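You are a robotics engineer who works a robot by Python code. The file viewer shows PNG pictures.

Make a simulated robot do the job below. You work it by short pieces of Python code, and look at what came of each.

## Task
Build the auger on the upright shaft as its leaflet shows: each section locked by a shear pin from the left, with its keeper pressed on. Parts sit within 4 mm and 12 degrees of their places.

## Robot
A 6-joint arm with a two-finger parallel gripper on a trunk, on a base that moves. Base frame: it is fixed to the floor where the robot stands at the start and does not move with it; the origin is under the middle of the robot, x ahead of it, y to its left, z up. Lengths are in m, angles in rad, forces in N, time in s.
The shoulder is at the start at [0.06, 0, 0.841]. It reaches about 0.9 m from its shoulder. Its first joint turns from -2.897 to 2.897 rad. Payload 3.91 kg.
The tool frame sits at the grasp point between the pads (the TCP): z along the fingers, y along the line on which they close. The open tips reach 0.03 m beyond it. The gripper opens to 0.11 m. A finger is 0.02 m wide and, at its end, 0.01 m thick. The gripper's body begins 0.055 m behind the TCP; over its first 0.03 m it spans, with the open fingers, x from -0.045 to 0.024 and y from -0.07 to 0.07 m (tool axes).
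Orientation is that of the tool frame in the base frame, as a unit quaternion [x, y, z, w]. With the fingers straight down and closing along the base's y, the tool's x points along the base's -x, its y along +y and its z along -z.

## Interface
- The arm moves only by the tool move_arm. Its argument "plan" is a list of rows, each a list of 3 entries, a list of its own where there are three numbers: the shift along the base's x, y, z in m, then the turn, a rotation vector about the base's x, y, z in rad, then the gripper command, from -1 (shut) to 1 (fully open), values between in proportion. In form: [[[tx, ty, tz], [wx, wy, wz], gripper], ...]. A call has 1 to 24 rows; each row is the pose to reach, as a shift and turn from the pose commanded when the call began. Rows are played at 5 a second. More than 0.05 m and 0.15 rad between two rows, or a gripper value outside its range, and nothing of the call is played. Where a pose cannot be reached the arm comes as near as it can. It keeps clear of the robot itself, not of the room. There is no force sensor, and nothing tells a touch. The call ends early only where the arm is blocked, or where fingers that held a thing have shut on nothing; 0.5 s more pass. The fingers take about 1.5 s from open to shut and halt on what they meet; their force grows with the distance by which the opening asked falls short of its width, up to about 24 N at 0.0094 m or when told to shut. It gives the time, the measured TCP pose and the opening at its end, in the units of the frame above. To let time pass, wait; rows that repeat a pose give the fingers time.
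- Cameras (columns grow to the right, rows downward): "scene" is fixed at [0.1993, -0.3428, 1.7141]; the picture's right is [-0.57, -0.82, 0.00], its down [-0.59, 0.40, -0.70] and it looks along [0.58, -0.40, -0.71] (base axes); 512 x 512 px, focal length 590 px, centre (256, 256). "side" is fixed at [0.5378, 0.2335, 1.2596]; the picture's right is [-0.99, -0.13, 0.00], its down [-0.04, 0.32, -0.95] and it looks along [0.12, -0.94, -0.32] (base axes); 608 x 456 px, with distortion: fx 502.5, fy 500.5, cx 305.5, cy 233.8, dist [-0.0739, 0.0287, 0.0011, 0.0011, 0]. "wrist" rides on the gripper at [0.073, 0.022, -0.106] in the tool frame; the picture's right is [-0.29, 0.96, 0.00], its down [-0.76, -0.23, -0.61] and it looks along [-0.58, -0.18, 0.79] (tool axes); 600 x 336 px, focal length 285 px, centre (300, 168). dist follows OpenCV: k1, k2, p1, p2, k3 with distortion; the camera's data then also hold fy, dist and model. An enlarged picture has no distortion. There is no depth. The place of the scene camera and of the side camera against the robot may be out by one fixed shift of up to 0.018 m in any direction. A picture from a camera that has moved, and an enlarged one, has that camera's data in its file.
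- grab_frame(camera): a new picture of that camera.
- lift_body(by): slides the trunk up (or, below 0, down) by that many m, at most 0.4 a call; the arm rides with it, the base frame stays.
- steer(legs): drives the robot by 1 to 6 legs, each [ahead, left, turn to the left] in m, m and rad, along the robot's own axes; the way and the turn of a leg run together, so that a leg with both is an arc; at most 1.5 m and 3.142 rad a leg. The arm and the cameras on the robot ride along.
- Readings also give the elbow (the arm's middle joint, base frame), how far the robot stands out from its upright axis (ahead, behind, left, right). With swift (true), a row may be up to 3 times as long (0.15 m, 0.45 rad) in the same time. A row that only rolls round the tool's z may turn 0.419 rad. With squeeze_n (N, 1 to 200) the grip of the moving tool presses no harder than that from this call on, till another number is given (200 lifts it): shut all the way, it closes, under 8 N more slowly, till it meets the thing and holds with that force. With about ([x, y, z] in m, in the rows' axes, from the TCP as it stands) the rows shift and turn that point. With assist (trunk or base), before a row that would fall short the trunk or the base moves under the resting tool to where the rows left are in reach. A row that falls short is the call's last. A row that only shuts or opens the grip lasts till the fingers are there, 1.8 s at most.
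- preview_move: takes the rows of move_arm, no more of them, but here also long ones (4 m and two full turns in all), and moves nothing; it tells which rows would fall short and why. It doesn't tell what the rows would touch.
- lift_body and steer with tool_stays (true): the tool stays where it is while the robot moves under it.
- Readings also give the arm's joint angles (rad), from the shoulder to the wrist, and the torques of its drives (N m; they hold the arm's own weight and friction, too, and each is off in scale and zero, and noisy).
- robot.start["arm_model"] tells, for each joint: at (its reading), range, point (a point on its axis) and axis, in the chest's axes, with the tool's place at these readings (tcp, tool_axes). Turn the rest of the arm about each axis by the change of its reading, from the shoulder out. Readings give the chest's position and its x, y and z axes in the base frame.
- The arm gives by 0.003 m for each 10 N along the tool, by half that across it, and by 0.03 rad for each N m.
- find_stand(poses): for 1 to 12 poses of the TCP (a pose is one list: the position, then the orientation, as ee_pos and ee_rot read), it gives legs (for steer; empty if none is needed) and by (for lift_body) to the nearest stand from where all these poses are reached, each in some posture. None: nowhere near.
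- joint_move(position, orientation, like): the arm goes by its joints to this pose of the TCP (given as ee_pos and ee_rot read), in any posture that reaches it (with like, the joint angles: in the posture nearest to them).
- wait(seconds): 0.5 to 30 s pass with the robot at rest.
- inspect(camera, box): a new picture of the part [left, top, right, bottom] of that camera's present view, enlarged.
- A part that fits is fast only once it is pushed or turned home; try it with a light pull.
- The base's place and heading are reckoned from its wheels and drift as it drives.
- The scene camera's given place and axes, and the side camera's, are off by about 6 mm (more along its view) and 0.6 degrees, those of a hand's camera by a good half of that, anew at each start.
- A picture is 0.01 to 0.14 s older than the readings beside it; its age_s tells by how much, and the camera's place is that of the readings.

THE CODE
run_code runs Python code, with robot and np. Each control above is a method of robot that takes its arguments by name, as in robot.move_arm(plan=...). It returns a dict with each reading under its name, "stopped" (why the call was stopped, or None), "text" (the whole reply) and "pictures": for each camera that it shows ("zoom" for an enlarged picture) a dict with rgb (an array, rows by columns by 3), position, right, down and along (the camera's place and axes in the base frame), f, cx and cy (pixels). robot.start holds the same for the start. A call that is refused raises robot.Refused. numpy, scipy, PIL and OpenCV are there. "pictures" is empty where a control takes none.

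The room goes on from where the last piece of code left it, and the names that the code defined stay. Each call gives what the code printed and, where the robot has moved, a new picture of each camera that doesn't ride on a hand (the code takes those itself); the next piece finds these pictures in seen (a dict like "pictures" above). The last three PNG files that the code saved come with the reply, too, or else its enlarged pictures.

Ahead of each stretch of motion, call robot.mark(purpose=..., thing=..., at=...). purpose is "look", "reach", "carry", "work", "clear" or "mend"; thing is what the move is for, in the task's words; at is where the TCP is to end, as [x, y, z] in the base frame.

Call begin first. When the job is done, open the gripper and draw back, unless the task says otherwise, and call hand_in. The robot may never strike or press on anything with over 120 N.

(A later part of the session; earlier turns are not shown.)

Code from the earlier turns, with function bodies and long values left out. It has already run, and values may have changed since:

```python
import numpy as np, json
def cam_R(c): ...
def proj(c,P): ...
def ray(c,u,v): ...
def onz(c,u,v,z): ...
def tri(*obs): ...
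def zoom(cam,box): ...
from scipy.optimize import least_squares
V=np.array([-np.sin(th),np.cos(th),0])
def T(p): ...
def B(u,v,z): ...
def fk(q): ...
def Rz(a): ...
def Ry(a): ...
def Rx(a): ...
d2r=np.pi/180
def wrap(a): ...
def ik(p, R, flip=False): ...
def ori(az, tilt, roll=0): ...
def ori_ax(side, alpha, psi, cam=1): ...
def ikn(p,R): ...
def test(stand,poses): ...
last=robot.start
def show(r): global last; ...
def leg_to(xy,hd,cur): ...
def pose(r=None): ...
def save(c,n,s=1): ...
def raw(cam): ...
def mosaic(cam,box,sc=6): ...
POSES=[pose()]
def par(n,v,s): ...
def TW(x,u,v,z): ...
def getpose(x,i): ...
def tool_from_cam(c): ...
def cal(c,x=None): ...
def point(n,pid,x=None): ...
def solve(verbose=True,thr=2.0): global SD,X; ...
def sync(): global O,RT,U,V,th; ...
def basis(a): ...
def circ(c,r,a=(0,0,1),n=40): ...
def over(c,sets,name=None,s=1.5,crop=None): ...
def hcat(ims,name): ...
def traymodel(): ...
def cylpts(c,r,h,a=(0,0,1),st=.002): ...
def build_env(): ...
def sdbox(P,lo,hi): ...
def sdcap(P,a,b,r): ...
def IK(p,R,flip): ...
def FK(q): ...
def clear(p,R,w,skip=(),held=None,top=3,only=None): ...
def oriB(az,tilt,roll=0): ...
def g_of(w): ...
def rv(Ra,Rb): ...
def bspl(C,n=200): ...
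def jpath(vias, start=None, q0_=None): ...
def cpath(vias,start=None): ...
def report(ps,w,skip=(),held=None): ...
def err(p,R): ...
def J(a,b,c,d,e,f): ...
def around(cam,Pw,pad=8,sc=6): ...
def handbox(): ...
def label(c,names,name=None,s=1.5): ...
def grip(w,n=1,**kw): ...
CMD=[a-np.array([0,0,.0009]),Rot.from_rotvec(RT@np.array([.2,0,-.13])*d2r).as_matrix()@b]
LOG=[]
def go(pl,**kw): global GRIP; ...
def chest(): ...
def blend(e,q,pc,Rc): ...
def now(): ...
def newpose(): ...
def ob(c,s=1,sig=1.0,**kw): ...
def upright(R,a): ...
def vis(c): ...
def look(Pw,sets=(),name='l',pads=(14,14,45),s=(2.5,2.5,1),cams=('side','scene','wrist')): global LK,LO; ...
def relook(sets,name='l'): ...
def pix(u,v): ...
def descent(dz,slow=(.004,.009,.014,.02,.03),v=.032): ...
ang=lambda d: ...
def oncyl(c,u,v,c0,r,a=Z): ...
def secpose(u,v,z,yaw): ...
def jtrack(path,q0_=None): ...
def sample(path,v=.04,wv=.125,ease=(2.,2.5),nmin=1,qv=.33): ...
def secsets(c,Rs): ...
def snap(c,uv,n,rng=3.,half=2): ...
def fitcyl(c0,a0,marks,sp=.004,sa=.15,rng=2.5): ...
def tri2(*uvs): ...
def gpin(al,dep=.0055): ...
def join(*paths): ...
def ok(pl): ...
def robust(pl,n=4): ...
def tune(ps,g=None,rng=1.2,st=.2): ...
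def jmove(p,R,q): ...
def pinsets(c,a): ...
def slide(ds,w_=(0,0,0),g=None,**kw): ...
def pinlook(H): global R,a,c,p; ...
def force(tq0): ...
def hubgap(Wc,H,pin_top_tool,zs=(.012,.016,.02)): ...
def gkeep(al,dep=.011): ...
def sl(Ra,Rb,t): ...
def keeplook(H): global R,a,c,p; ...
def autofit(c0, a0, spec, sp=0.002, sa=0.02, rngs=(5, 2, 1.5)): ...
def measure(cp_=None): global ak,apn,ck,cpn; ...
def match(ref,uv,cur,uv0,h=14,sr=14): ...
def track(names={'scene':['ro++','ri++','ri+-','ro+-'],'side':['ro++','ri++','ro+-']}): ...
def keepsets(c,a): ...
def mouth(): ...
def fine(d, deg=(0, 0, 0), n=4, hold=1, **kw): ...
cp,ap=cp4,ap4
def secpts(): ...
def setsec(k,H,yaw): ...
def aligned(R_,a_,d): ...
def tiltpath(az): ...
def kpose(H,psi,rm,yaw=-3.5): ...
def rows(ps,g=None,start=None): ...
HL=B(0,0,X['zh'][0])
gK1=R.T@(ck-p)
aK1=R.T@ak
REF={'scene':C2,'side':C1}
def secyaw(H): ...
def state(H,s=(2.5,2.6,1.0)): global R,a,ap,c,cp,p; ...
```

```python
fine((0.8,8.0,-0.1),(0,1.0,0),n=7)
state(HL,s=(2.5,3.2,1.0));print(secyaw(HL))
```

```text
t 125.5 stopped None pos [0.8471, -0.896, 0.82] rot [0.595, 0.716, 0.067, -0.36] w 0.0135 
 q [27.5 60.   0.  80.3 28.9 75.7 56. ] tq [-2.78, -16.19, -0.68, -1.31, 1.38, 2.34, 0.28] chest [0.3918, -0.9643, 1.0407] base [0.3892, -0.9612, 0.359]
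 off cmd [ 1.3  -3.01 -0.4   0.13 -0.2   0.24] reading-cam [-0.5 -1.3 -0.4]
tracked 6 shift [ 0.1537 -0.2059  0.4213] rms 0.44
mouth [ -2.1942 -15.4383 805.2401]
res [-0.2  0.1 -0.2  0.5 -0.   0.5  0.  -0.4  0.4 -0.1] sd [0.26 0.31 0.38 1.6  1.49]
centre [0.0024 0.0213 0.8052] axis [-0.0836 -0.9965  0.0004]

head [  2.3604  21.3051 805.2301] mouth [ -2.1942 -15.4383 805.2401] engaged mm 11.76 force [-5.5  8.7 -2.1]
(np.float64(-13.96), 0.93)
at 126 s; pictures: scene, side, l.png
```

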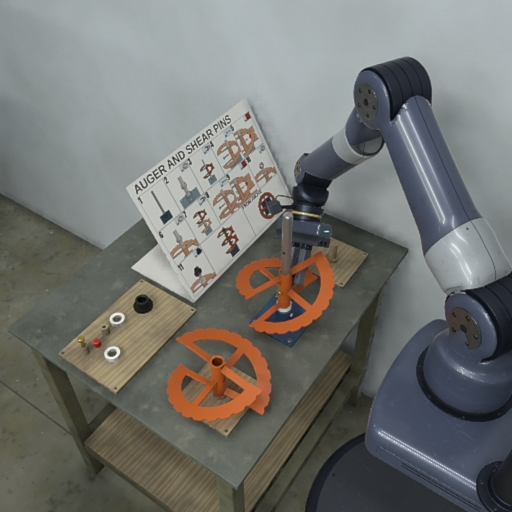

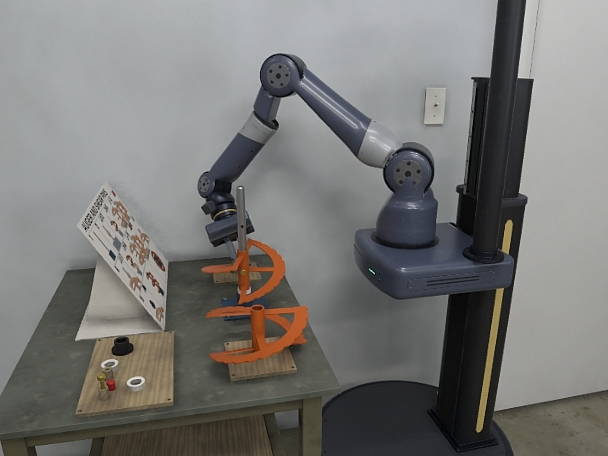

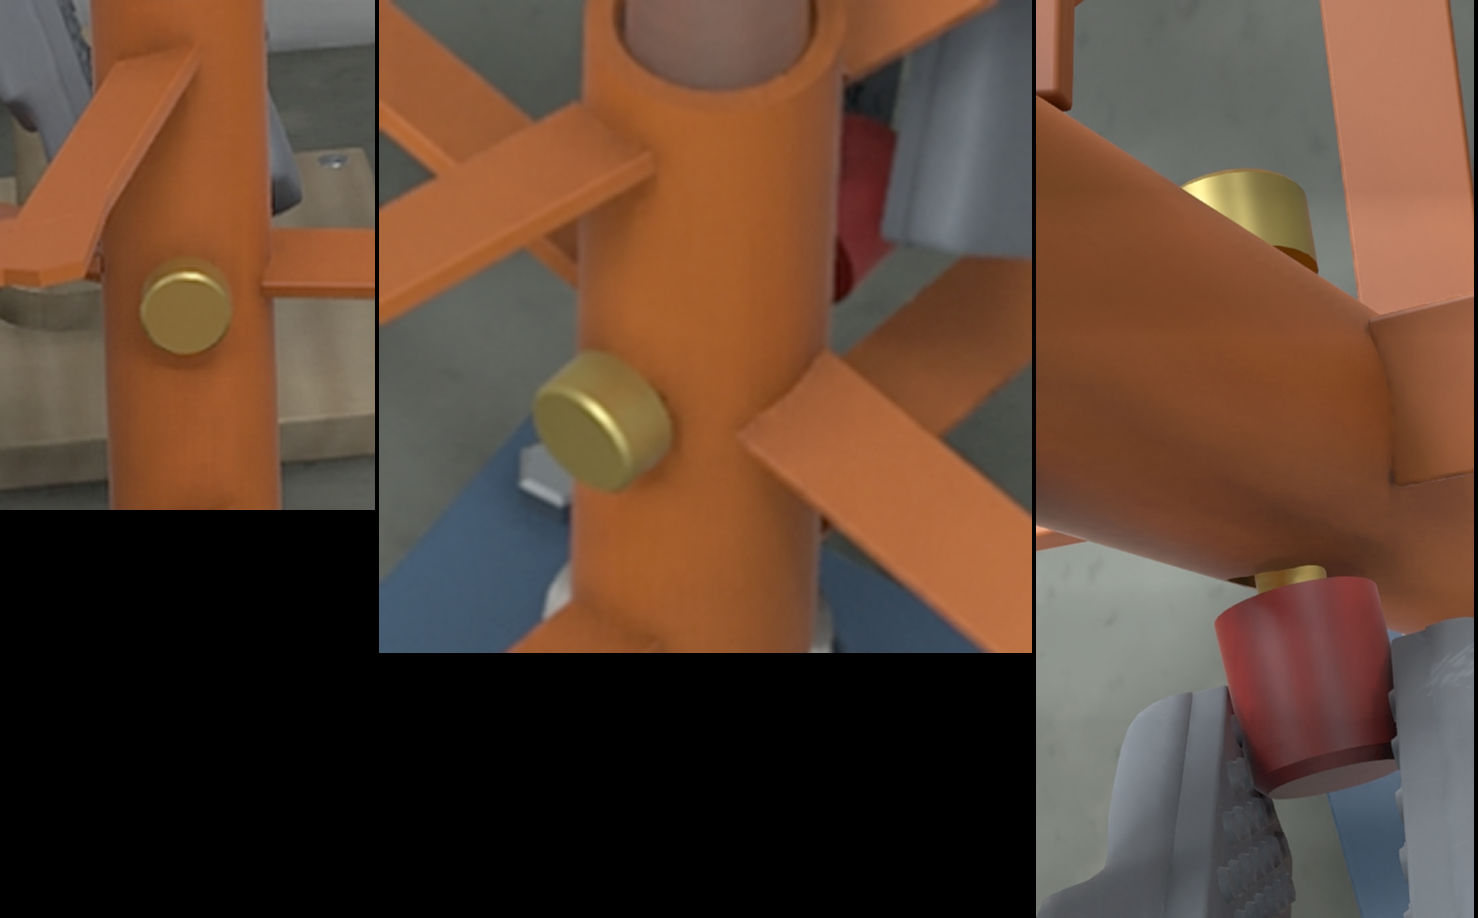

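```python
fine((0.1,3.0,0),(0,0,0),n=4)
state(HL,s=(2.5,3.2,1.0));print(secyaw(HL))
```

```text
t 126.7 stopped None pos [0.8471, -0.8956, 0.8202] rot [0.596, 0.715, 0.063, -0.36] w 0.0135 
 q [27.3 59.9  0.  80.3 28.6 75.7 56.6] tq [-3.72, -16.99, -0.69, 1.12, 1.54, 3.78, 0.22] chest [0.3922, -0.9644, 1.0406] base [0.3893, -0.9612, 0.359]
 off cmd [ 1.24 -5.53  0.01 -0.11  0.19  0.23] reading-cam [-0.4 -1.4 -0.6]
tracked 6 shift [ 0.2757 -0.1802  0.2508] rms 0.44
mouth [ -2.1338 -14.9908 805.3754]
res [-0.2  0.2 -0.3  0.5 -0.   0.5  0.  -0.5  0.2 -0.1] sd [0.26 0.31 0.39 1.6  1.49]
centre [0.0023 0.0217 0.8053] axis [-0.0838 -0.9965 -0.0019]

head [  2.3103  21.6891 805.2617] mouth [ -2.1338 -14.9908 805.3754] engaged mm 11.82 force [-10.2  12.1   3.2]
(np.float64(-13.75), 0.94)
at 127 s; pictures: scene, side, l.png
```

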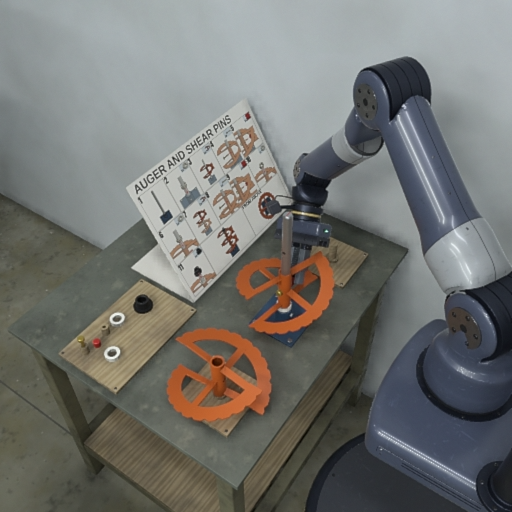

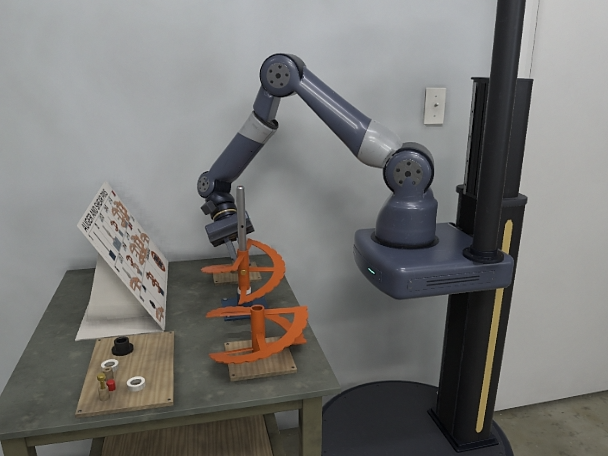

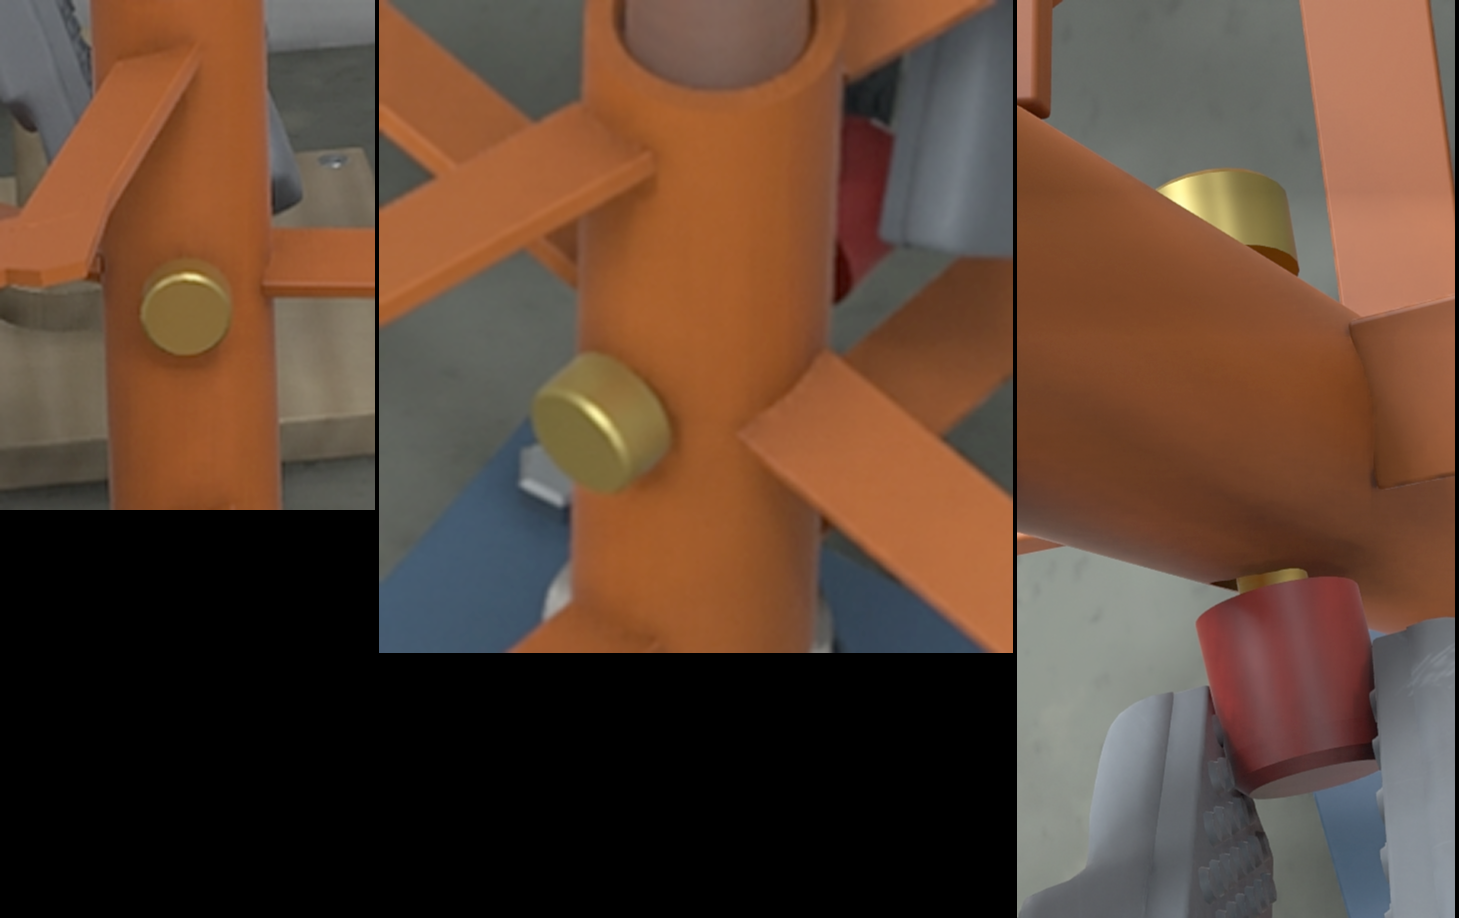

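```python
p,R=POSES[-1];print('axis',RT.T@(R@aK1))
for psi in(108,110,112): print(psi,np.round(RT.T@rv(kpose(HL,psi,.015)[1],R)/d2r,2),np.round(RT.T@(p-kpose(HL,psi,.015)[0])*1000,1))
setsec('sec1',HL,-13.8);print('now',clear(p,R,.0147,only=['sec1'],top=4))
for psi,yaw,sy in[(113,-3.5,-9),(116,-2,-7),(119,0,-5),(120,2,-3),(120,4,-1),(122,4,-1),(122,4,1),(125,0,0)]:
    setsec('sec1',HL,sy);a,b=kpose(HL,psi,.017,yaw);print(psi,yaw,sy,clear(a,b,.0147,only=['sec1','shaft'],top=4),clear(a,b,.0147,skip=['sec1','shaft','pin1']),np.round(IK(a,b,0)/d2r))
    print('   open',clear(a,b,.021,only=['sec1','shaft'],top=3))
setsec('sec1',HL,0)
```

```text
axis [0.066  0.9973 0.0329]
108 [ 1.99  1.6  -0.26] [-0.9 -0.6 -1. ]
110 [ 1.87 -0.39 -0.29] [-1.5 -0.6 -0.8]
112 [ 1.74 -2.39 -0.32] [-2.1 -0.5 -0.5]
now [(-2.9, 'sec1', 'finger'), (7.0, 'sec1', 'tip'), (9.7, 'sec1', 'body'), (45.7, 'sec1', 'wrist')]
113 -3.5 -9 [(-3.7, 'sec1', 'finger'), (9.2, 'sec1', 'tip'), (11.1, 'sec1', 'body'), (13.5, 'shaft', 'tip')] [(39.6, 'ring1', 'tip'), (46.6, 'boss', 'tip'), (111.7, 'pegF', 'body')] [26. 61.  0. 78. 26. 78. 61.]
   open [(-6.4, 'sec1', 'finger'), (9.2, 'sec1', 'tip'), (11.1, 'sec1', 'body')]
116 -2 -7 [(-2.6, 'sec1', 'finger'), (9.2, 'sec1', 'tip'), (11.9, 'sec1', 'body'), (13.4, 'shaft', 'tip')] [(39.0, 'ring1', 'tip'), (46.0, 'boss', 'tip'), (112.3, 'pegF', 'body')] [26. 62.  0. 75. 24. 81. 63.]
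   open [(-5.3, 'sec1', 'finger'), (9.2, 'sec1', 'tip'), (11.9, 'sec1', 'body')]
119 0 -5 [(-1.2, 'sec1', 'finger'), (9.1, 'sec1', 'tip'), (13.1, 'sec1', 'body'), (13.4, 'shaft', 'tip')] [(38.4, 'ring1', 'tip'), (45.4, 'boss', 'tip'), (113.7, 'pegF', 'body')] [25. 64.  0. 72. 23. 85. 65.]
   open [(-3.8, 'sec1', 'finger'), (9.6, 'sec1', 'tip'), (13.1, 'sec1', 'body')]
120 2 -3 [(-0.7, 'sec1', 'finger'), (9.1, 'sec1', 'tip'), (13.4, 'shaft', 'tip'), (13.5, 'sec1', 'body')] [(38.2, 'ring1', 'tip'), (45.3, 'boss', 'tip'), (115.8, 'pegF', 'body')] [24. 65.  0. 70. 21. 87. 65.]
   open [(-3.4, 'sec1', 'finger'), (9.5, 'sec1', 'tip'), (13.5, 'sec1', 'body')]
120 4 -1 [(-0.7, 'sec1', 'finger'), (9.1, 'sec1', 'tip'), (13.3, 'shaft', 'tip'), (13.5, 'sec1', 'body')] [(38.2, 'ring1', 'tip'), (45.3, 'boss', 'tip'), (117.9, 'pegF', 'body')] [23. 65.  0. 69. 20. 88. 64.]
   open [(-3.4, 'sec1', 'finger'), (9.5, 'sec1', 'tip'), (13.5, 'sec1', 'body')]
122 4 -1 [(0.2, 'sec1', 'finger'), (9.1, 'sec1', 'tip'), (13.3, 'shaft', 'tip'), (14.5, 'sec1', 'body')] [(37.9, 'ring1', 'tip'), (44.9, 'boss', 'tip'), (117.6, 'pegF', 'body')] [23. 66.  0. 68. 20. 90. 66.]
   open [(-2.5, 'sec1', 'finger'), (9.3, 'sec1', 'tip'), (14.1, 'shaft', 'tip')]
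122 4 1 [(-0.9, 'sec1', 'finger'), (9.1, 'sec1', 'tip'), (12.7, 'sec1', 'body'), (13.3, 'shaft', 'tip')] [(37.9, 'ring1', 'tip'), (44.9, 'boss', 'tip'), (117.6, 'pegF', 'body')] [23. 66.  0. 68. 20. 90. 66.]
   open [(-3.7, 'sec1', 'finger'), (9.3, 'sec1', 'tip'), (12.7, 'sec1', 'body')]
125 0 0 [(-1.2, 'sec1', 'finger'), (9.0, 'sec1', 'tip'), (11.4, 'sec1', 'body'), (13.2, 'shaft', 'tip')] [(37.4, 'ring1', 'tip'), (44.5, 'boss', 'tip'), (112.0, 'pegF', 'body')] [24. 67.  0. 68. 21. 91. 69.]
   open [(-4.1, 'sec1', 'finger'), (8.9, 'sec1', 'tip'), (11.4, 'sec1', 'body')]
at 127 s; pictures: none, as the robot has not moved
```

```python
vi=[kpose(HL,113,.0155,-4),kpose(HL,120,.0168,0),kpose(HL,124,.0187,4)]
robot.mark(purpose='work',thing='first keeper (light pull, square the section)',at=vi[-1][0].tolist())
ps=sample(cpath(vi,tuple(CMD)),v=.004,wv=.05);pl=rows(ps,start=tuple(CMD));print(len(pl),ok(pl))
go(pl);newpose();print('mouth',T(mouth())*1000)
state(HL,s=(2.5,3.2,1.0));print(secyaw(HL))
```

```text
8 True
t 128.6 stopped None pos [0.8576, -0.8907, 0.8191] rot [0.569, 0.711, -0.071, -0.407] w 0.0135 
 q [23.  67.2  0.  66.6 19.7 91.6 67.2] tq [1.03, -20.42, -0.68, -7.6, -0.5, -0.01, 0.3] chest [0.391, -0.9632, 1.0403] base [0.3891, -0.9611, 0.359]
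 off cmd [-0.21  1.95 -0.49  0.23  0.19 -0.27] reading-cam [-0.5 -0.2 -0.2]
mouth [  1.1916 -16.5918 804.8153]
res [ 0.1  0.3 -0.3  0.7  0.4  0.1 -0.2 -0.2  0.5 -0.6] sd [0.26 0.34 0.4  1.61 1.53]
centre [-0.0013  0.0209  0.8056] axis [ 0.0164 -0.9999 -0.0036]

head [ -1.3105  20.9056 805.6362] mouth [  1.1916 -16.5918 804.8153] engaged mm 11.0 force [ 3.1 -4.7 -0.1]
(np.float64(-2.17), 0.99)
at 129 s; pictures: scene, side, l.png
```

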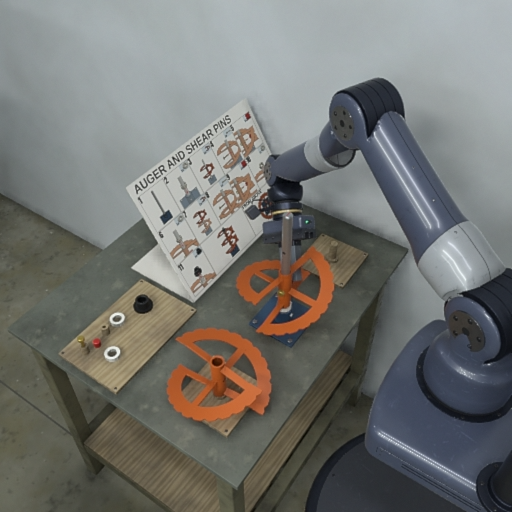

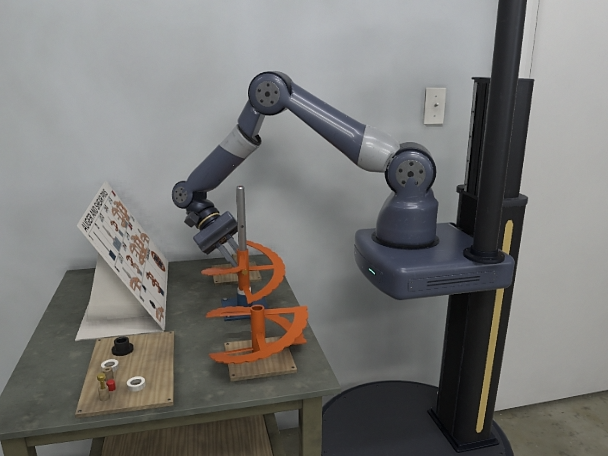

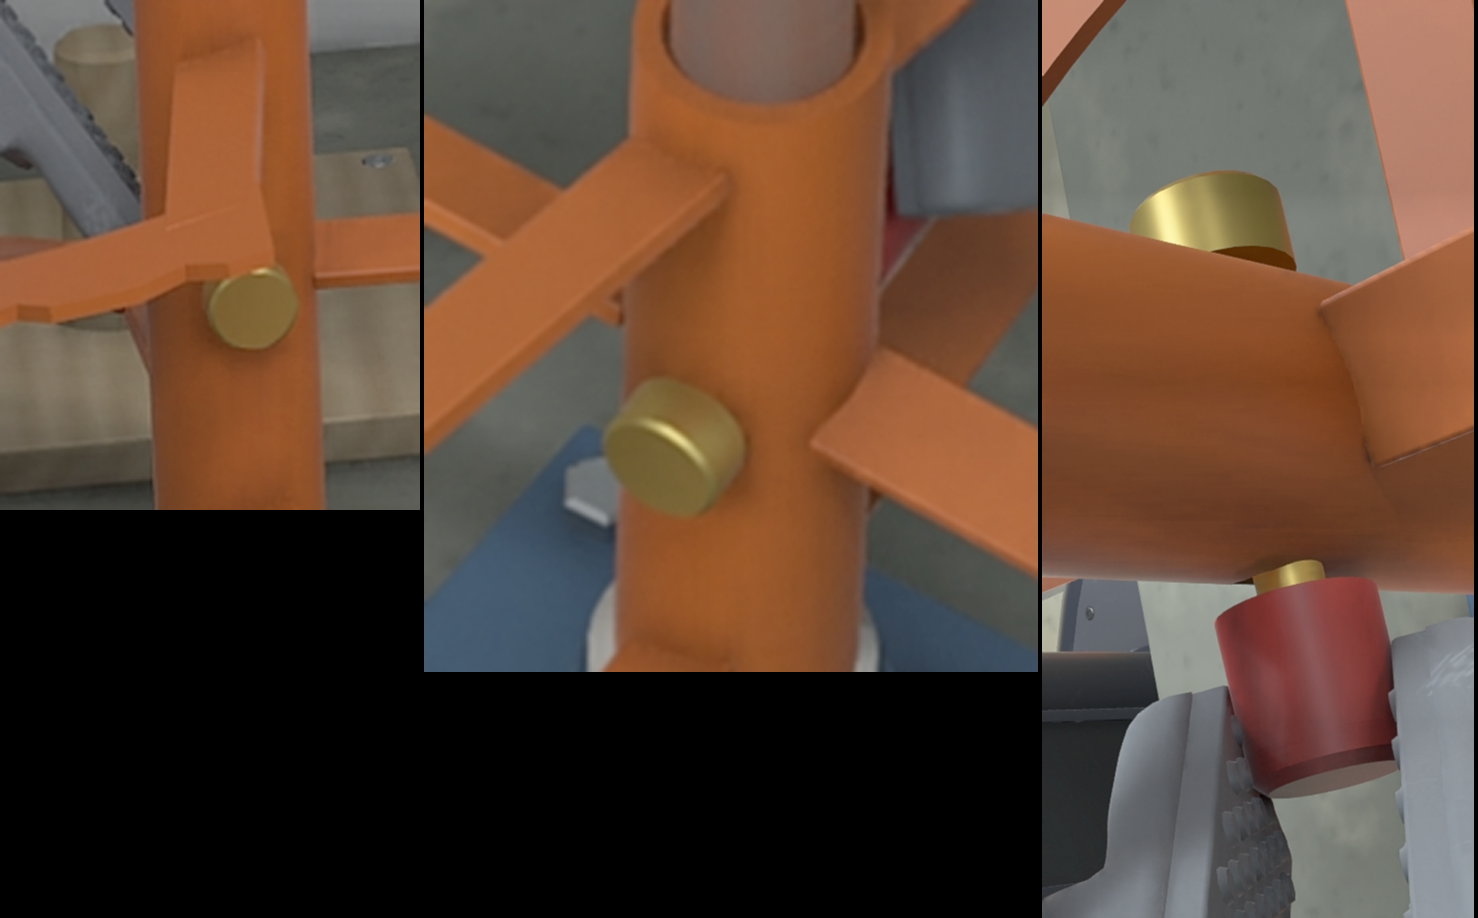

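```python
W0=LK['wrist']
slide([(0.1,-.7,0),(0.1,-1.4,0)]);newpose()
state(HL,s=(2.5,3.2,1.0));print(secyaw(HL))
```

```text
t 129.3 stopped None pos [0.8598, -0.8945, 0.8188] rot [0.57, 0.712, -0.07, -0.404] w 0.0135 
 q [23.2 67.3  0.  66.4 19.4 91.6 67.1] tq [-0.23, -19.08, -0.6, -5.98, 0.21, 0.52, 0.23] chest [0.3914, -0.9637, 1.0402] base [0.3893, -0.9612, 0.359]
 off cmd [-0.16 -0.02 -1.12  0.06  0.11 -0.26] reading-cam [ 0.1 -1.1  0.1]
res [ 0.   0.2 -0.3  0.7  0.2  0.1 -0.2 -0.2  0.3 -0.5] sd [0.26 0.33 0.39 1.61 1.53]
centre [-0.0014  0.0211  0.8059] axis [ 0.0173 -0.9997 -0.0155]

head [ -1.3848  21.0832 805.9102] mouth [  1.347  -20.0089 804.0761] engaged mm 7.41 force [ 0.8 -0.5 -1. ]
(np.float64(-1.95), 0.99)
at 129 s; pictures: scene, side, l.png
```

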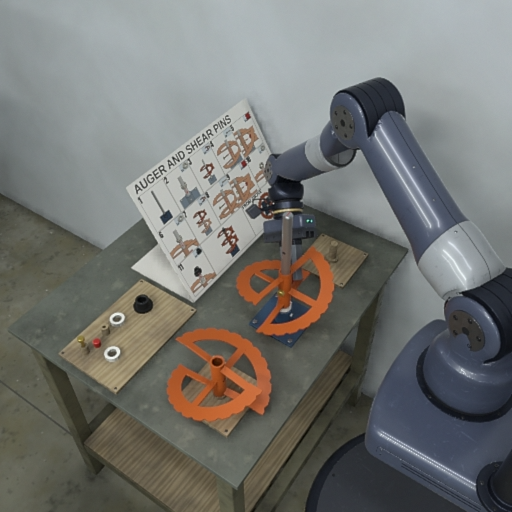

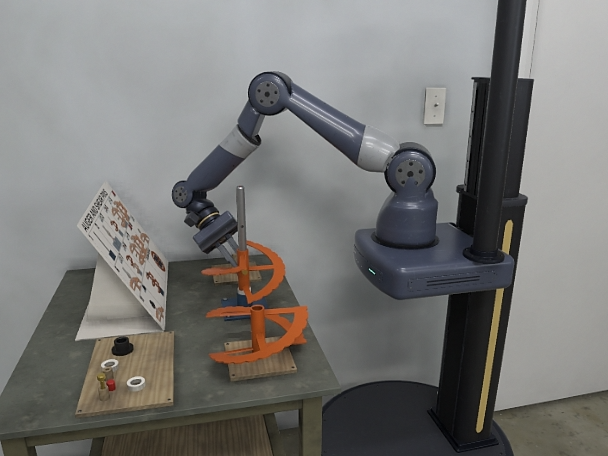

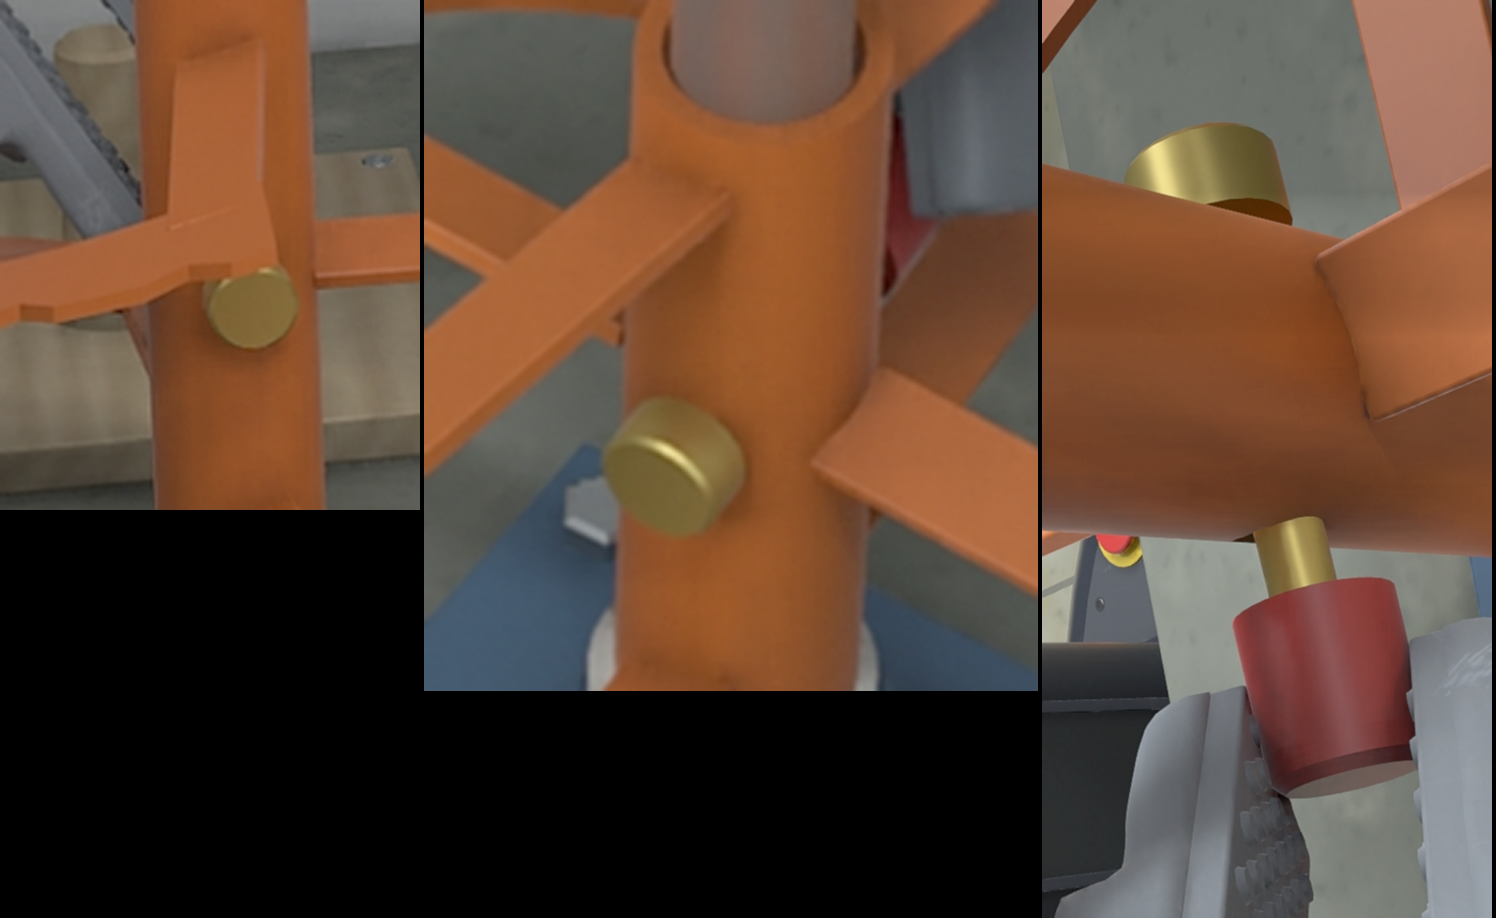

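```python
import linecache
fn=fine.__code__.co_filename;print(fn,state.__code__.co_filename,pinsets.__code__.co_filename,gpin.__code__.co_filename,keepsets.__code__.co_filename)
print(len(LOG))
for i,l in enumerate(LOG): print(i,np.round(l,2))
```

```text
code73 code92 code50 code36 code73
56
0 [ 1.86 -0.43 -0.51 -0.35  0.14  0.18]
1 [ 0.34  1.25  2.14 -0.03  0.25  0.05]
2 [1.52 1.46 0.62 0.02 0.33 0.04]
3 [ 0.17 -0.8  -0.25  0.39 -0.25 -0.09]
4 [-0.31 -0.92 -1.95  0.05 -0.25  0.05]
5 [ 0.48 -0.92 -1.92 -0.08 -0.17  0.06]
6 [-0.84  1.92 -2.56  0.13  0.07 -0.11]
7 [-0.31  0.58 -2.52  0.41  0.08 -0.02]
8 [-0.18 -1.19  1.08  0.42  0.07 -0.02]
9 [-0.14  1.63 -1.69  0.18 -0.05 -0.05]
10 [ 0.22  0.81 -1.1   0.17 -0.22 -0.01]
11 [-1.16  0.58 -0.26  0.15 -0.05  0.01]
12 [-0.21 -1.16 -1.17  0.12 -0.04 -0.03]
13 [ 0.73  0.03 -0.42  0.11 -0.13 -0.16]
14 [ 1.19  0.7   0.56  0.11 -0.21 -0.1 ]
15 [ 1.23  0.17  0.26  0.06 -0.07 -0.08]
16 [ 0.36  1.9   0.39  0.21 -0.05  0.08]
17 [ 0.1   3.78  0.57  0.29 -0.1   0.33]
18 [ 0.89 -0.89  0.34  0.13 -0.12 -0.07]
19 [ 0.9  -0.07  0.23  0.13 -0.17 -0.15]
20 [ 1.28  0.9   0.73 -0.11 -0.01 -0.08]
21 [0.5  4.09 0.54 0.14 0.09 0.38]
22 [0.36 6.99 0.22 0.33 0.04 0.69]
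23 [ 0.17  0.5  -0.06 -0.2  -0.08 -0.1 ]
24 [0.08 1.41 0.6  0.05 0.08 0.02]
25 [ 0.94 -0.56  0.36 -0.08  0.09 -0.03]
26 [ 0.66  0.96 -0.33  0.1   0.19  0.03]
27 [ 0.62  0.58  0.25  0.13  0.14 -0.02]
28 [ 0.14 -0.85  0.6  -0.05 -0.25 -0.14]
29 [ 0.38  0.28  1.27 -0.02 -0.09 -0.05]
30 [ 0.27  0.23  0.07 -0.07 -0.12 -0.12]
31 [-0.71  0.23  0.97 -0.06 -0.08 -0.14]
32 [-0.51 -0.17  0.02 -0.1  -0.16 -0.09]
33 [ 1.57 -0.93 -0.29  0.04 -0.16 -0.06]
34 [ 0.4  -0.44 -0.12  0.1  -0.09 -0.11]
35 [ 0.7  -0.39  0.41  0.15 -0.08  0.18]
36 [ 0.36 -0.47  0.49  0.05 -0.19 -0.06]
37 [ 0.75 -0.58 -0.06  0.08 -0.1  -0.08]
38 [-0.3  -0.47  0.41  0.1  -0.1  -0.11]
39 [ 0.31  0.07  1.1  -0.14 -0.06 -0.17]
40 [ 0.4   1.17  0.76 -0.05 -0.01 -0.27]
41 [ 0.83  0.04 -0.56  0.28 -0.01  0.05]
42 [ 1.31  0.9   0.16  0.13 -0.07  0.03]
43 [ 0.49  0.22  0.88 -0.17  0.08  0.01]
44 [ 0.34  0.53  0.77 -0.17  0.1   0.01]
45 [ 0.4   0.04  0.26 -0.05 -0.26 -0.06]
46 [ 0.58  0.29 -0.44 -0.05  0.15  0.07]
47 [ 1.89 -0.29 -0.45  0.06  0.07  0.13]
48 [ 0.82 -0.51 -0.27 -0.01  0.4   0.15]
49 [ 1.97 -0.48 -0.23 -0.28  0.12  0.08]
50 [ 1.07 -2.29 -0.17  0.1   0.    0.12]
51 [ 1.03 -1.94 -0.29  0.09  0.04  0.16]
52 [ 1.3  -3.01 -0.4   0.13 -0.2   0.24]
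53 [ 1.24 -5.53  0.01 -0.11  0.19  0.23]
54 [-0.21  1.95 -0.49  0.23  0.19 -0.27]
55 [-0.16 -0.02 -1.12  0.06  0.11 -0.26]
at 129 s; pictures: none, as the robot has not moved
```

```python
robot.mark(purpose='work',thing='first keeper (lift clear, press home again)',at=kpose(HL,124,.0155,3)[0].tolist())
fine((0.5,-14,0.9),(0,0,-1),n=5,hold=0)
state(HL,s=(2.5,3.2,1.0));print(secyaw(HL))
```

```text
t 130.7 stopped None pos [0.8648, -0.9065, 0.8206] rot [0.573, 0.709, -0.068, -0.405] w 0.0135 
 q [24.6 67.6  0.  65.  18.8 92.8 66.9] tq [0.15, -18.61, -0.67, -5.66, 0.23, 1.05, 0.21] chest [0.3914, -0.9636, 1.0402] base [0.3892, -0.9611, 0.359]
 off cmd [ 0.91  0.7   0.37 -0.03  0.02  0.22] reading-cam [-0.4 -0.6 -0.5]
tracked 8 shift [ 1.3495 -2.2734 -2.8831] rms 3.8
mouth [  4.0384 -35.6789 803.5218]
res [ 0.2  0.2 -0.3  0.7  0.5  0.2 -0.1 -0.1  0.5 -0.4] sd [0.23 0.28 0.07 1.63 1.56]
centre [-0.0013  0.021   0.8054] axis [ 0.0201 -0.9997 -0.011 ]

head [ -1.2636  21.0023 805.4491] mouth [  4.0384 -35.6789 803.5218] engaged mm -8.18 force [-0.7 -0.8 -1. ]
(np.float64(-1.81), 1.0)
at 131 s; pictures: scene, side, l.png
```

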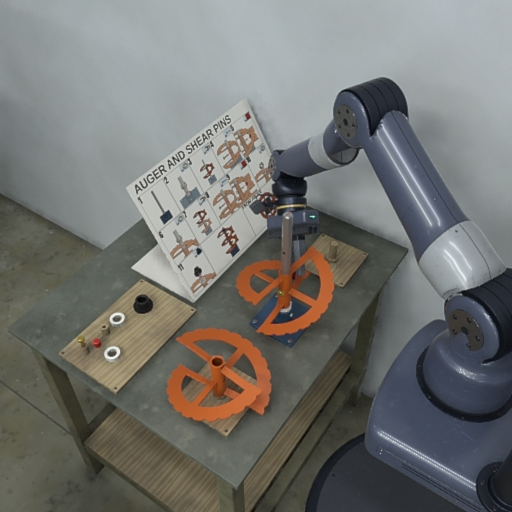

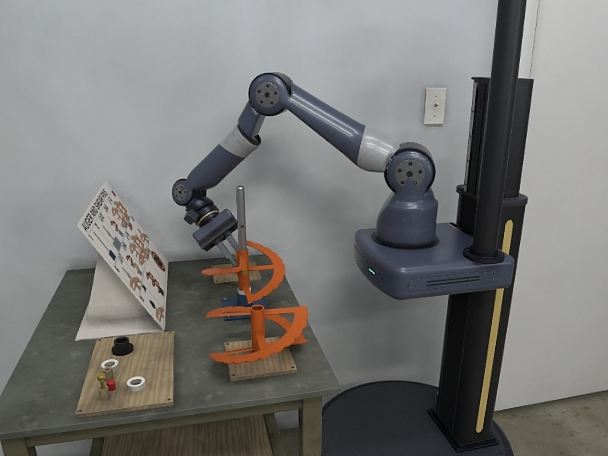

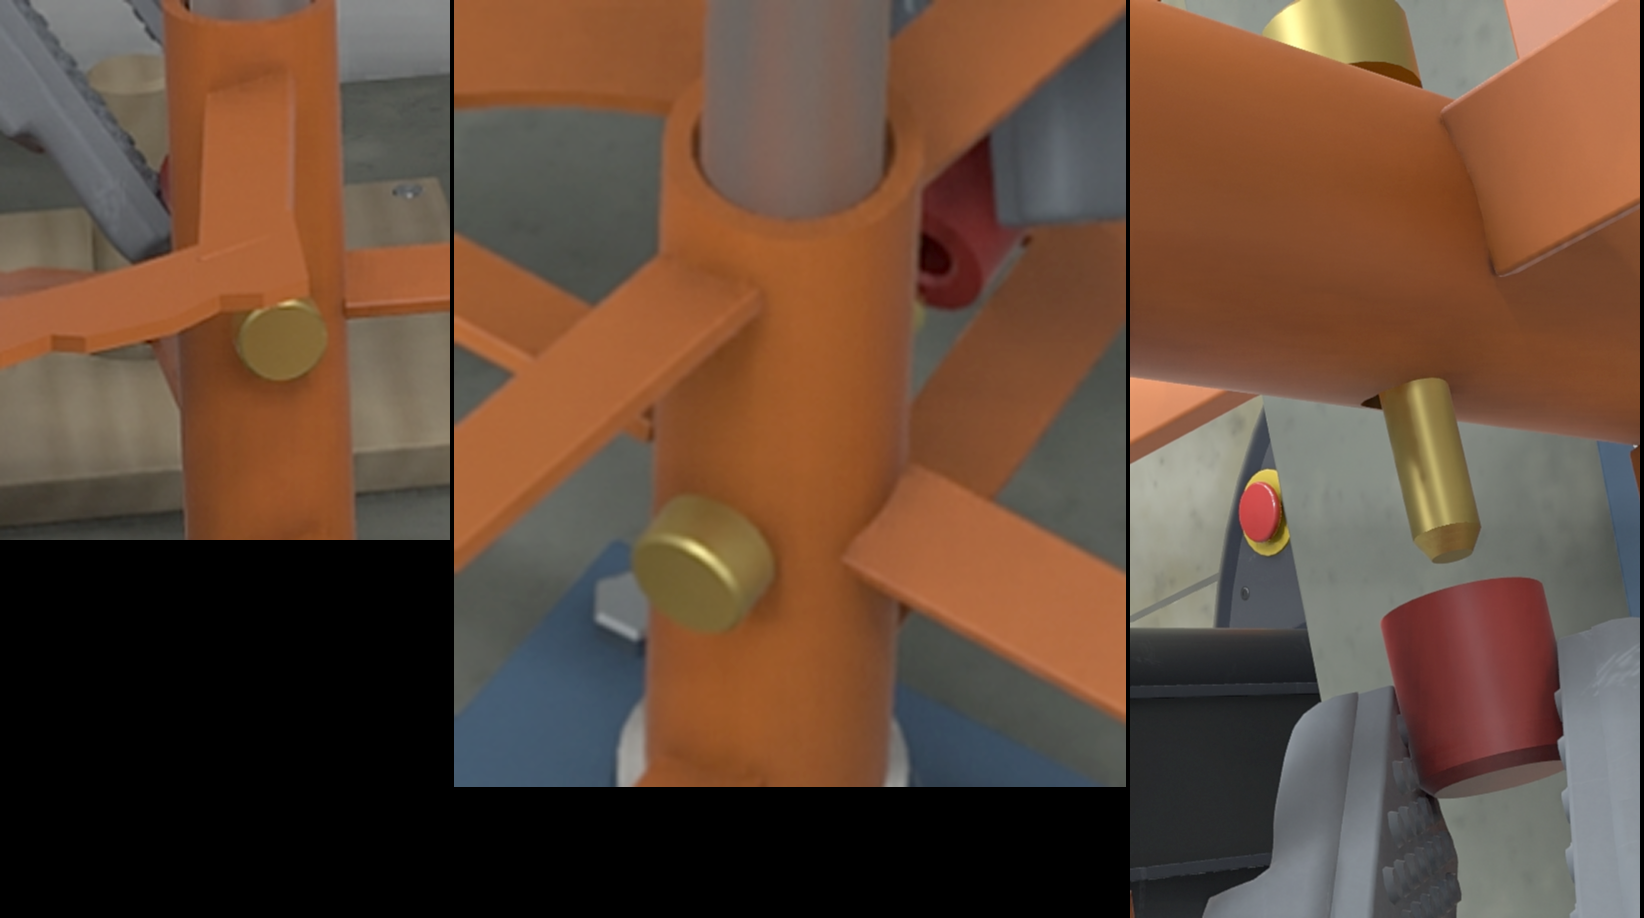

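```python
POSES[-1]=now();print('now mouth',T(mouth())*1000)
pid=len(POSES)-1
for cam,ns in track.__defaults__[0].items():
    cur=around(cam,[point(n,pid) for n in ns],10);ref=REF[cam]
    for n in ns:
        e=proj(cal(cur),point(n,pid))[0];uv,sc=match(ref,proj(cal(ref),point(n,ref['pid']))[0],cur,e);print(cam,n,np.round(uv-e,1),round(float(sc),2))
p,R=POSES[-1];c=p+R@gK1;a=R@aK1
ap_=(HL-cp)/np.linalg.norm(HL-cp)
look([c,HL+.025*V],keepsets(c,a)+pinsets(cp,ap_),s=(2.5,4,1),pads=(8,6,24))
```

```text
now mouth [  2.6888 -33.4055 806.4049]
scene ro++ [-0.3  0.9] 0.9
scene ri+- [1.3 1.3] 0.82
scene ro+- [-0.3  0.8] 0.91
scene fb+- [0.4 1.1] 0.89
scene fb-- [-0.7  0.3] 0.93
side ro++ [-0.2 -0.2] 0.83
side ri++ [-14.1   5.1] 0.79
side ri+- [-13.7   4.9] 0.81
at 131 s; pictures: l.png
```

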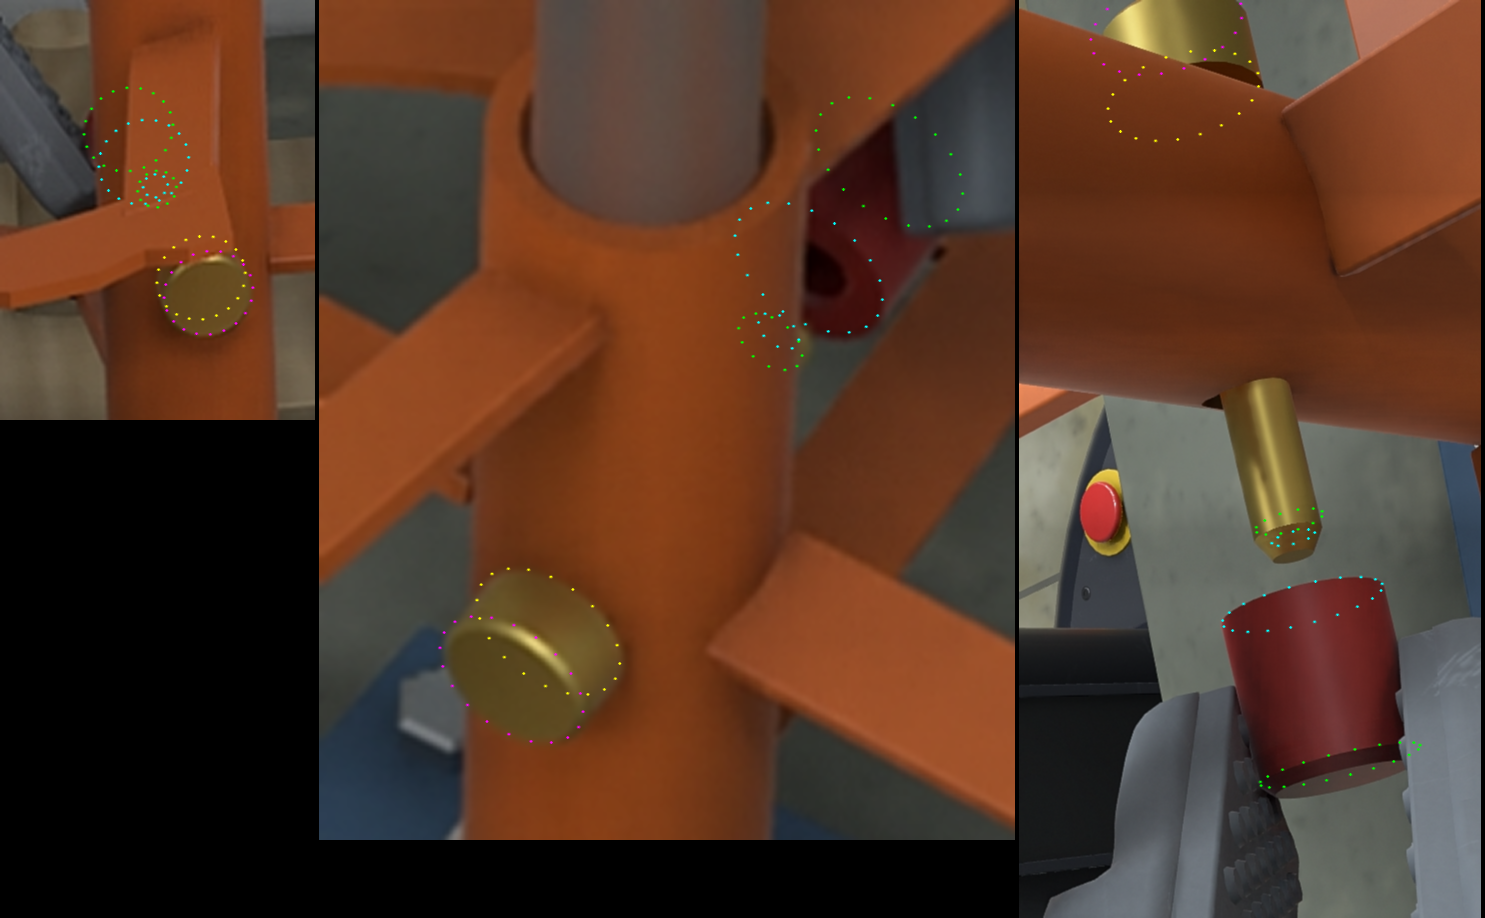

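```python
_d=track.__defaults__
def track(names=_d[0]):
    pid=len(POSES)-1;p,R=POSES[pid];M=[]
    for cam,ns in names.items():
        cur=around(cam,[point(n,pid) for n in ns],10);ref=REF[cam]
        for n in ns:
            e=proj(cal(cur),point(n,pid))[0];uv,sc=match(ref,proj(cal(ref),point(n,ref['pid']))[0],cur,e)
            if sc>.7 and np.linalg.norm(uv-e)<5: M.append((cal(cur),point(n,pid),uv))
    if len(M)<2: print('not tracked');return POSES[pid]
    so=least_squares(lambda d:np.concatenate([proj(cc,P+d)[0]-uv for cc,P,uv in M]+[d/.0015]),np.zeros(3),x_scale=.001,loss='soft_l1',f_scale=.5)
    print('tracked',len(M),'shift',RT.T@so.x*1000,'rms',np.sqrt((so.fun**2).mean()).round(2));POSES[pid]=(p+so.x,R);return POSES[pid]
track();m0=T(mouth())*1000;print(m0)
tq0=np.array(last['joint torques'])
d=np.array([1.5,-28.6,804.8])-m0;print(d)
fine(d*[.8,1,.8],n=4)
state(HL,s=(2.5,3.2,1.0))
```

```text
tracked 6 shift [-0.1376  0.3018 -0.0671] rms 0.5
[  2.5512 -33.1037 806.3379]
[-1.0512  4.5037 -1.5379]
t 131.9 stopped None pos [0.8635, -0.9039, 0.8192] rot [0.573, 0.709, -0.068, -0.406] w 0.0135 
 q [24.3 67.6  0.  65.5 19.  92.2 67. ] tq [-0.2, -19.24, -0.64, -5.27, 0.29, 0.84, 0.25] chest [0.3914, -0.9636, 1.0402] base [0.3892, -0.9611, 0.359]
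 off cmd [ 1.21 -0.48 -0.37 -0.07  0.11  0.19] reading-cam [-0.2 -1.1  0.1]
tracked 5 shift [-0.264   0.1948  0.1871] rms 0.42
mouth [  1.877  -29.8914 804.6138]
res [ 0.2  0.2 -0.3  0.7  0.3  0.2 -0.2 -0.3  0.3 -0.4] sd [0.26 0.33 0.39 1.61 1.53]
centre [-0.0013  0.0209  0.8054] axis [ 0.0145 -0.9998 -0.0106]

head [ -1.2646  20.9258 805.3758] mouth [  1.877  -29.8914 804.6138] engaged mm -2.32 force [-0.1  0.7  1.2]
at 132 s; pictures: scene, side, l.png
```

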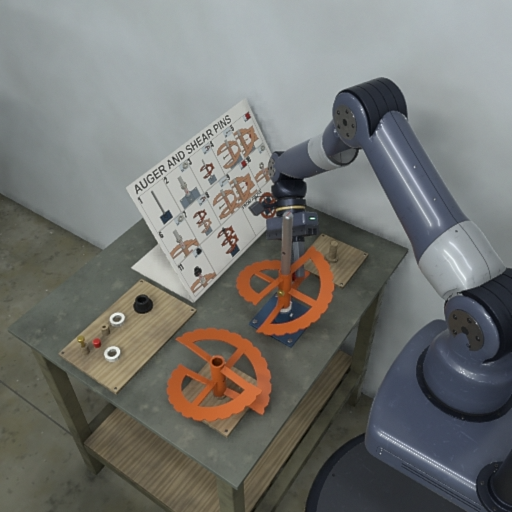

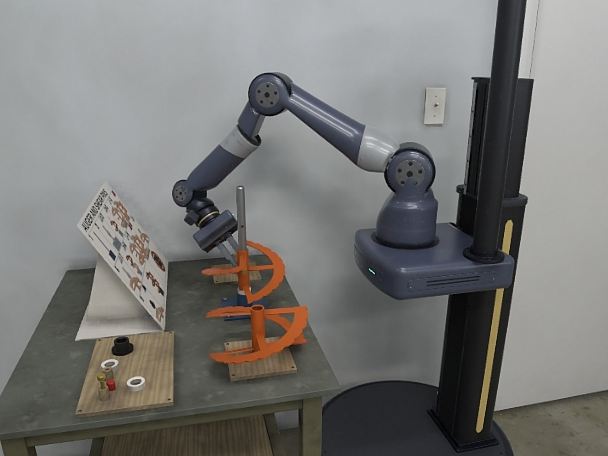

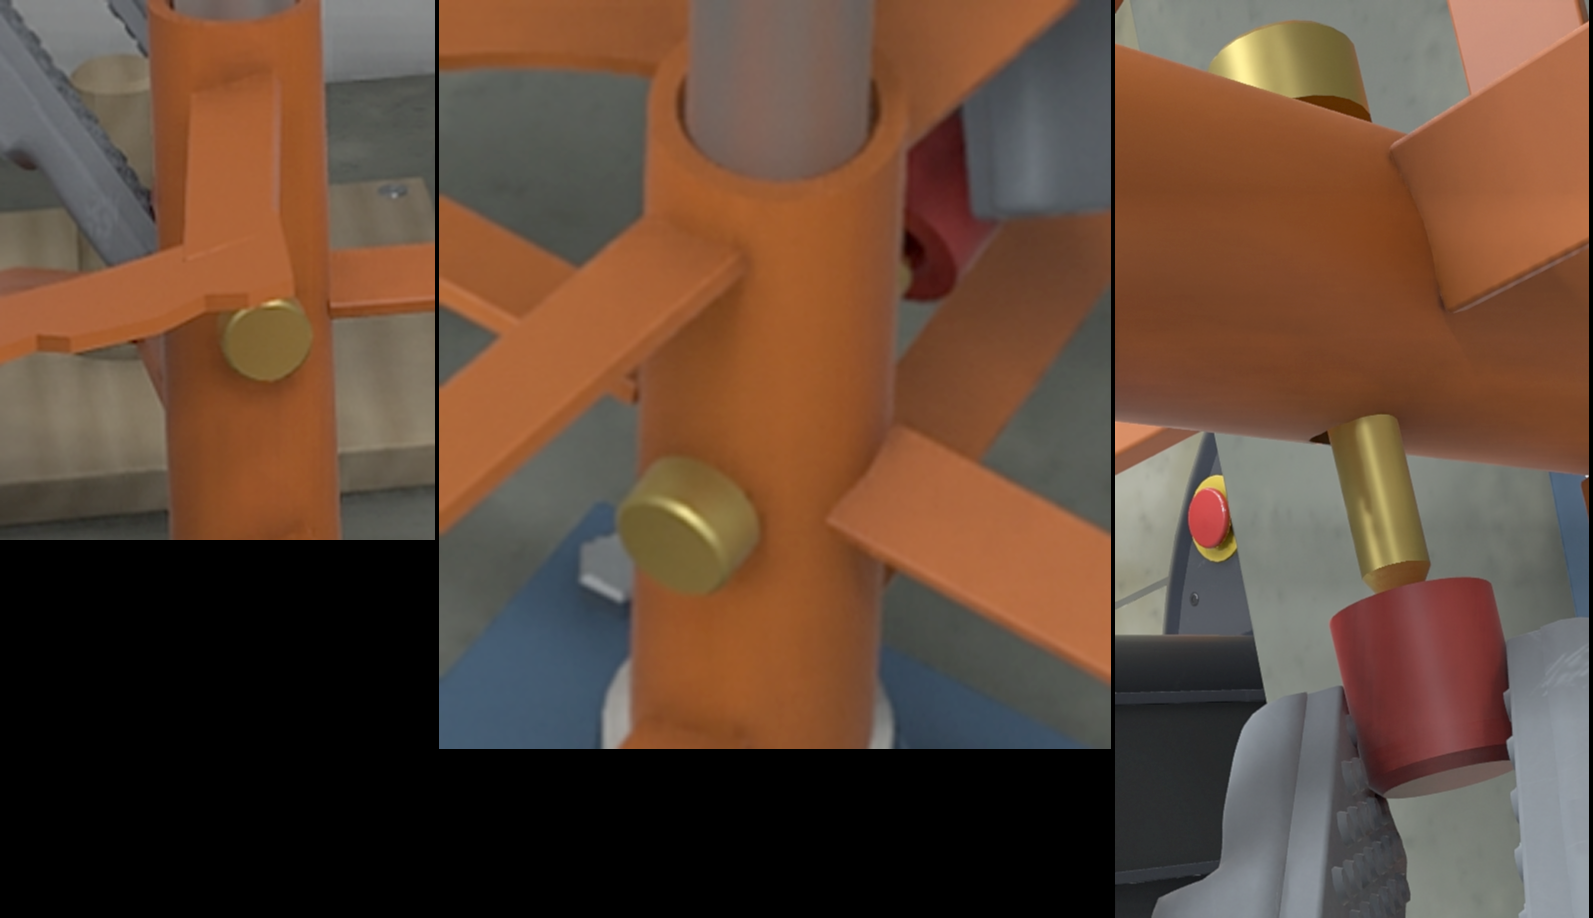

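```python
slide([(-.5,.6,.35),(-.7,1.5,.4),(-.8,2.7,.4),(-.85,4,.4),(-.9,5.2,.4),(-.9,5.8,.4)]);newpose();track()
state(HL,s=(2.5,3.2,1.0))
```

```text
t 133.5 stopped None pos [0.8582, -0.8976, 0.8207] rot [0.573, 0.709, -0.068, -0.405] w 0.0135 
 q [23.8 67.   0.  66.6 19.3 91.7 67.1] tq [-0.25, -18.98, -0.79, -5.19, 0.27, 0.98, 0.28] chest [0.3914, -0.9636, 1.0402] base [0.3892, -0.9611, 0.359]
 off cmd [ 0.14  0.25  0.83 -0.06  0.07  0.26] reading-cam [-1.   0.1 -0. ]
tracked 5 shift [ 0.0848 -0.3506  0.0629] rms 0.31
res [-0.3  0.4 -0.3  0.7  0.3  0.6 -1.4  0.1  0.5 -0.8] sd [0.26 0.36 0.41 1.62 1.56]
centre [-0.001   0.022   0.8052] axis [ 0.0085 -0.9999 -0.0127]

head [ -1.023   21.9909 805.1716] mouth [  0.2342 -23.9166 806.091 ] engaged mm 2.59 force [-0.4  0.9  0.9]
at 134 s; pictures: scene, side, l.png
```

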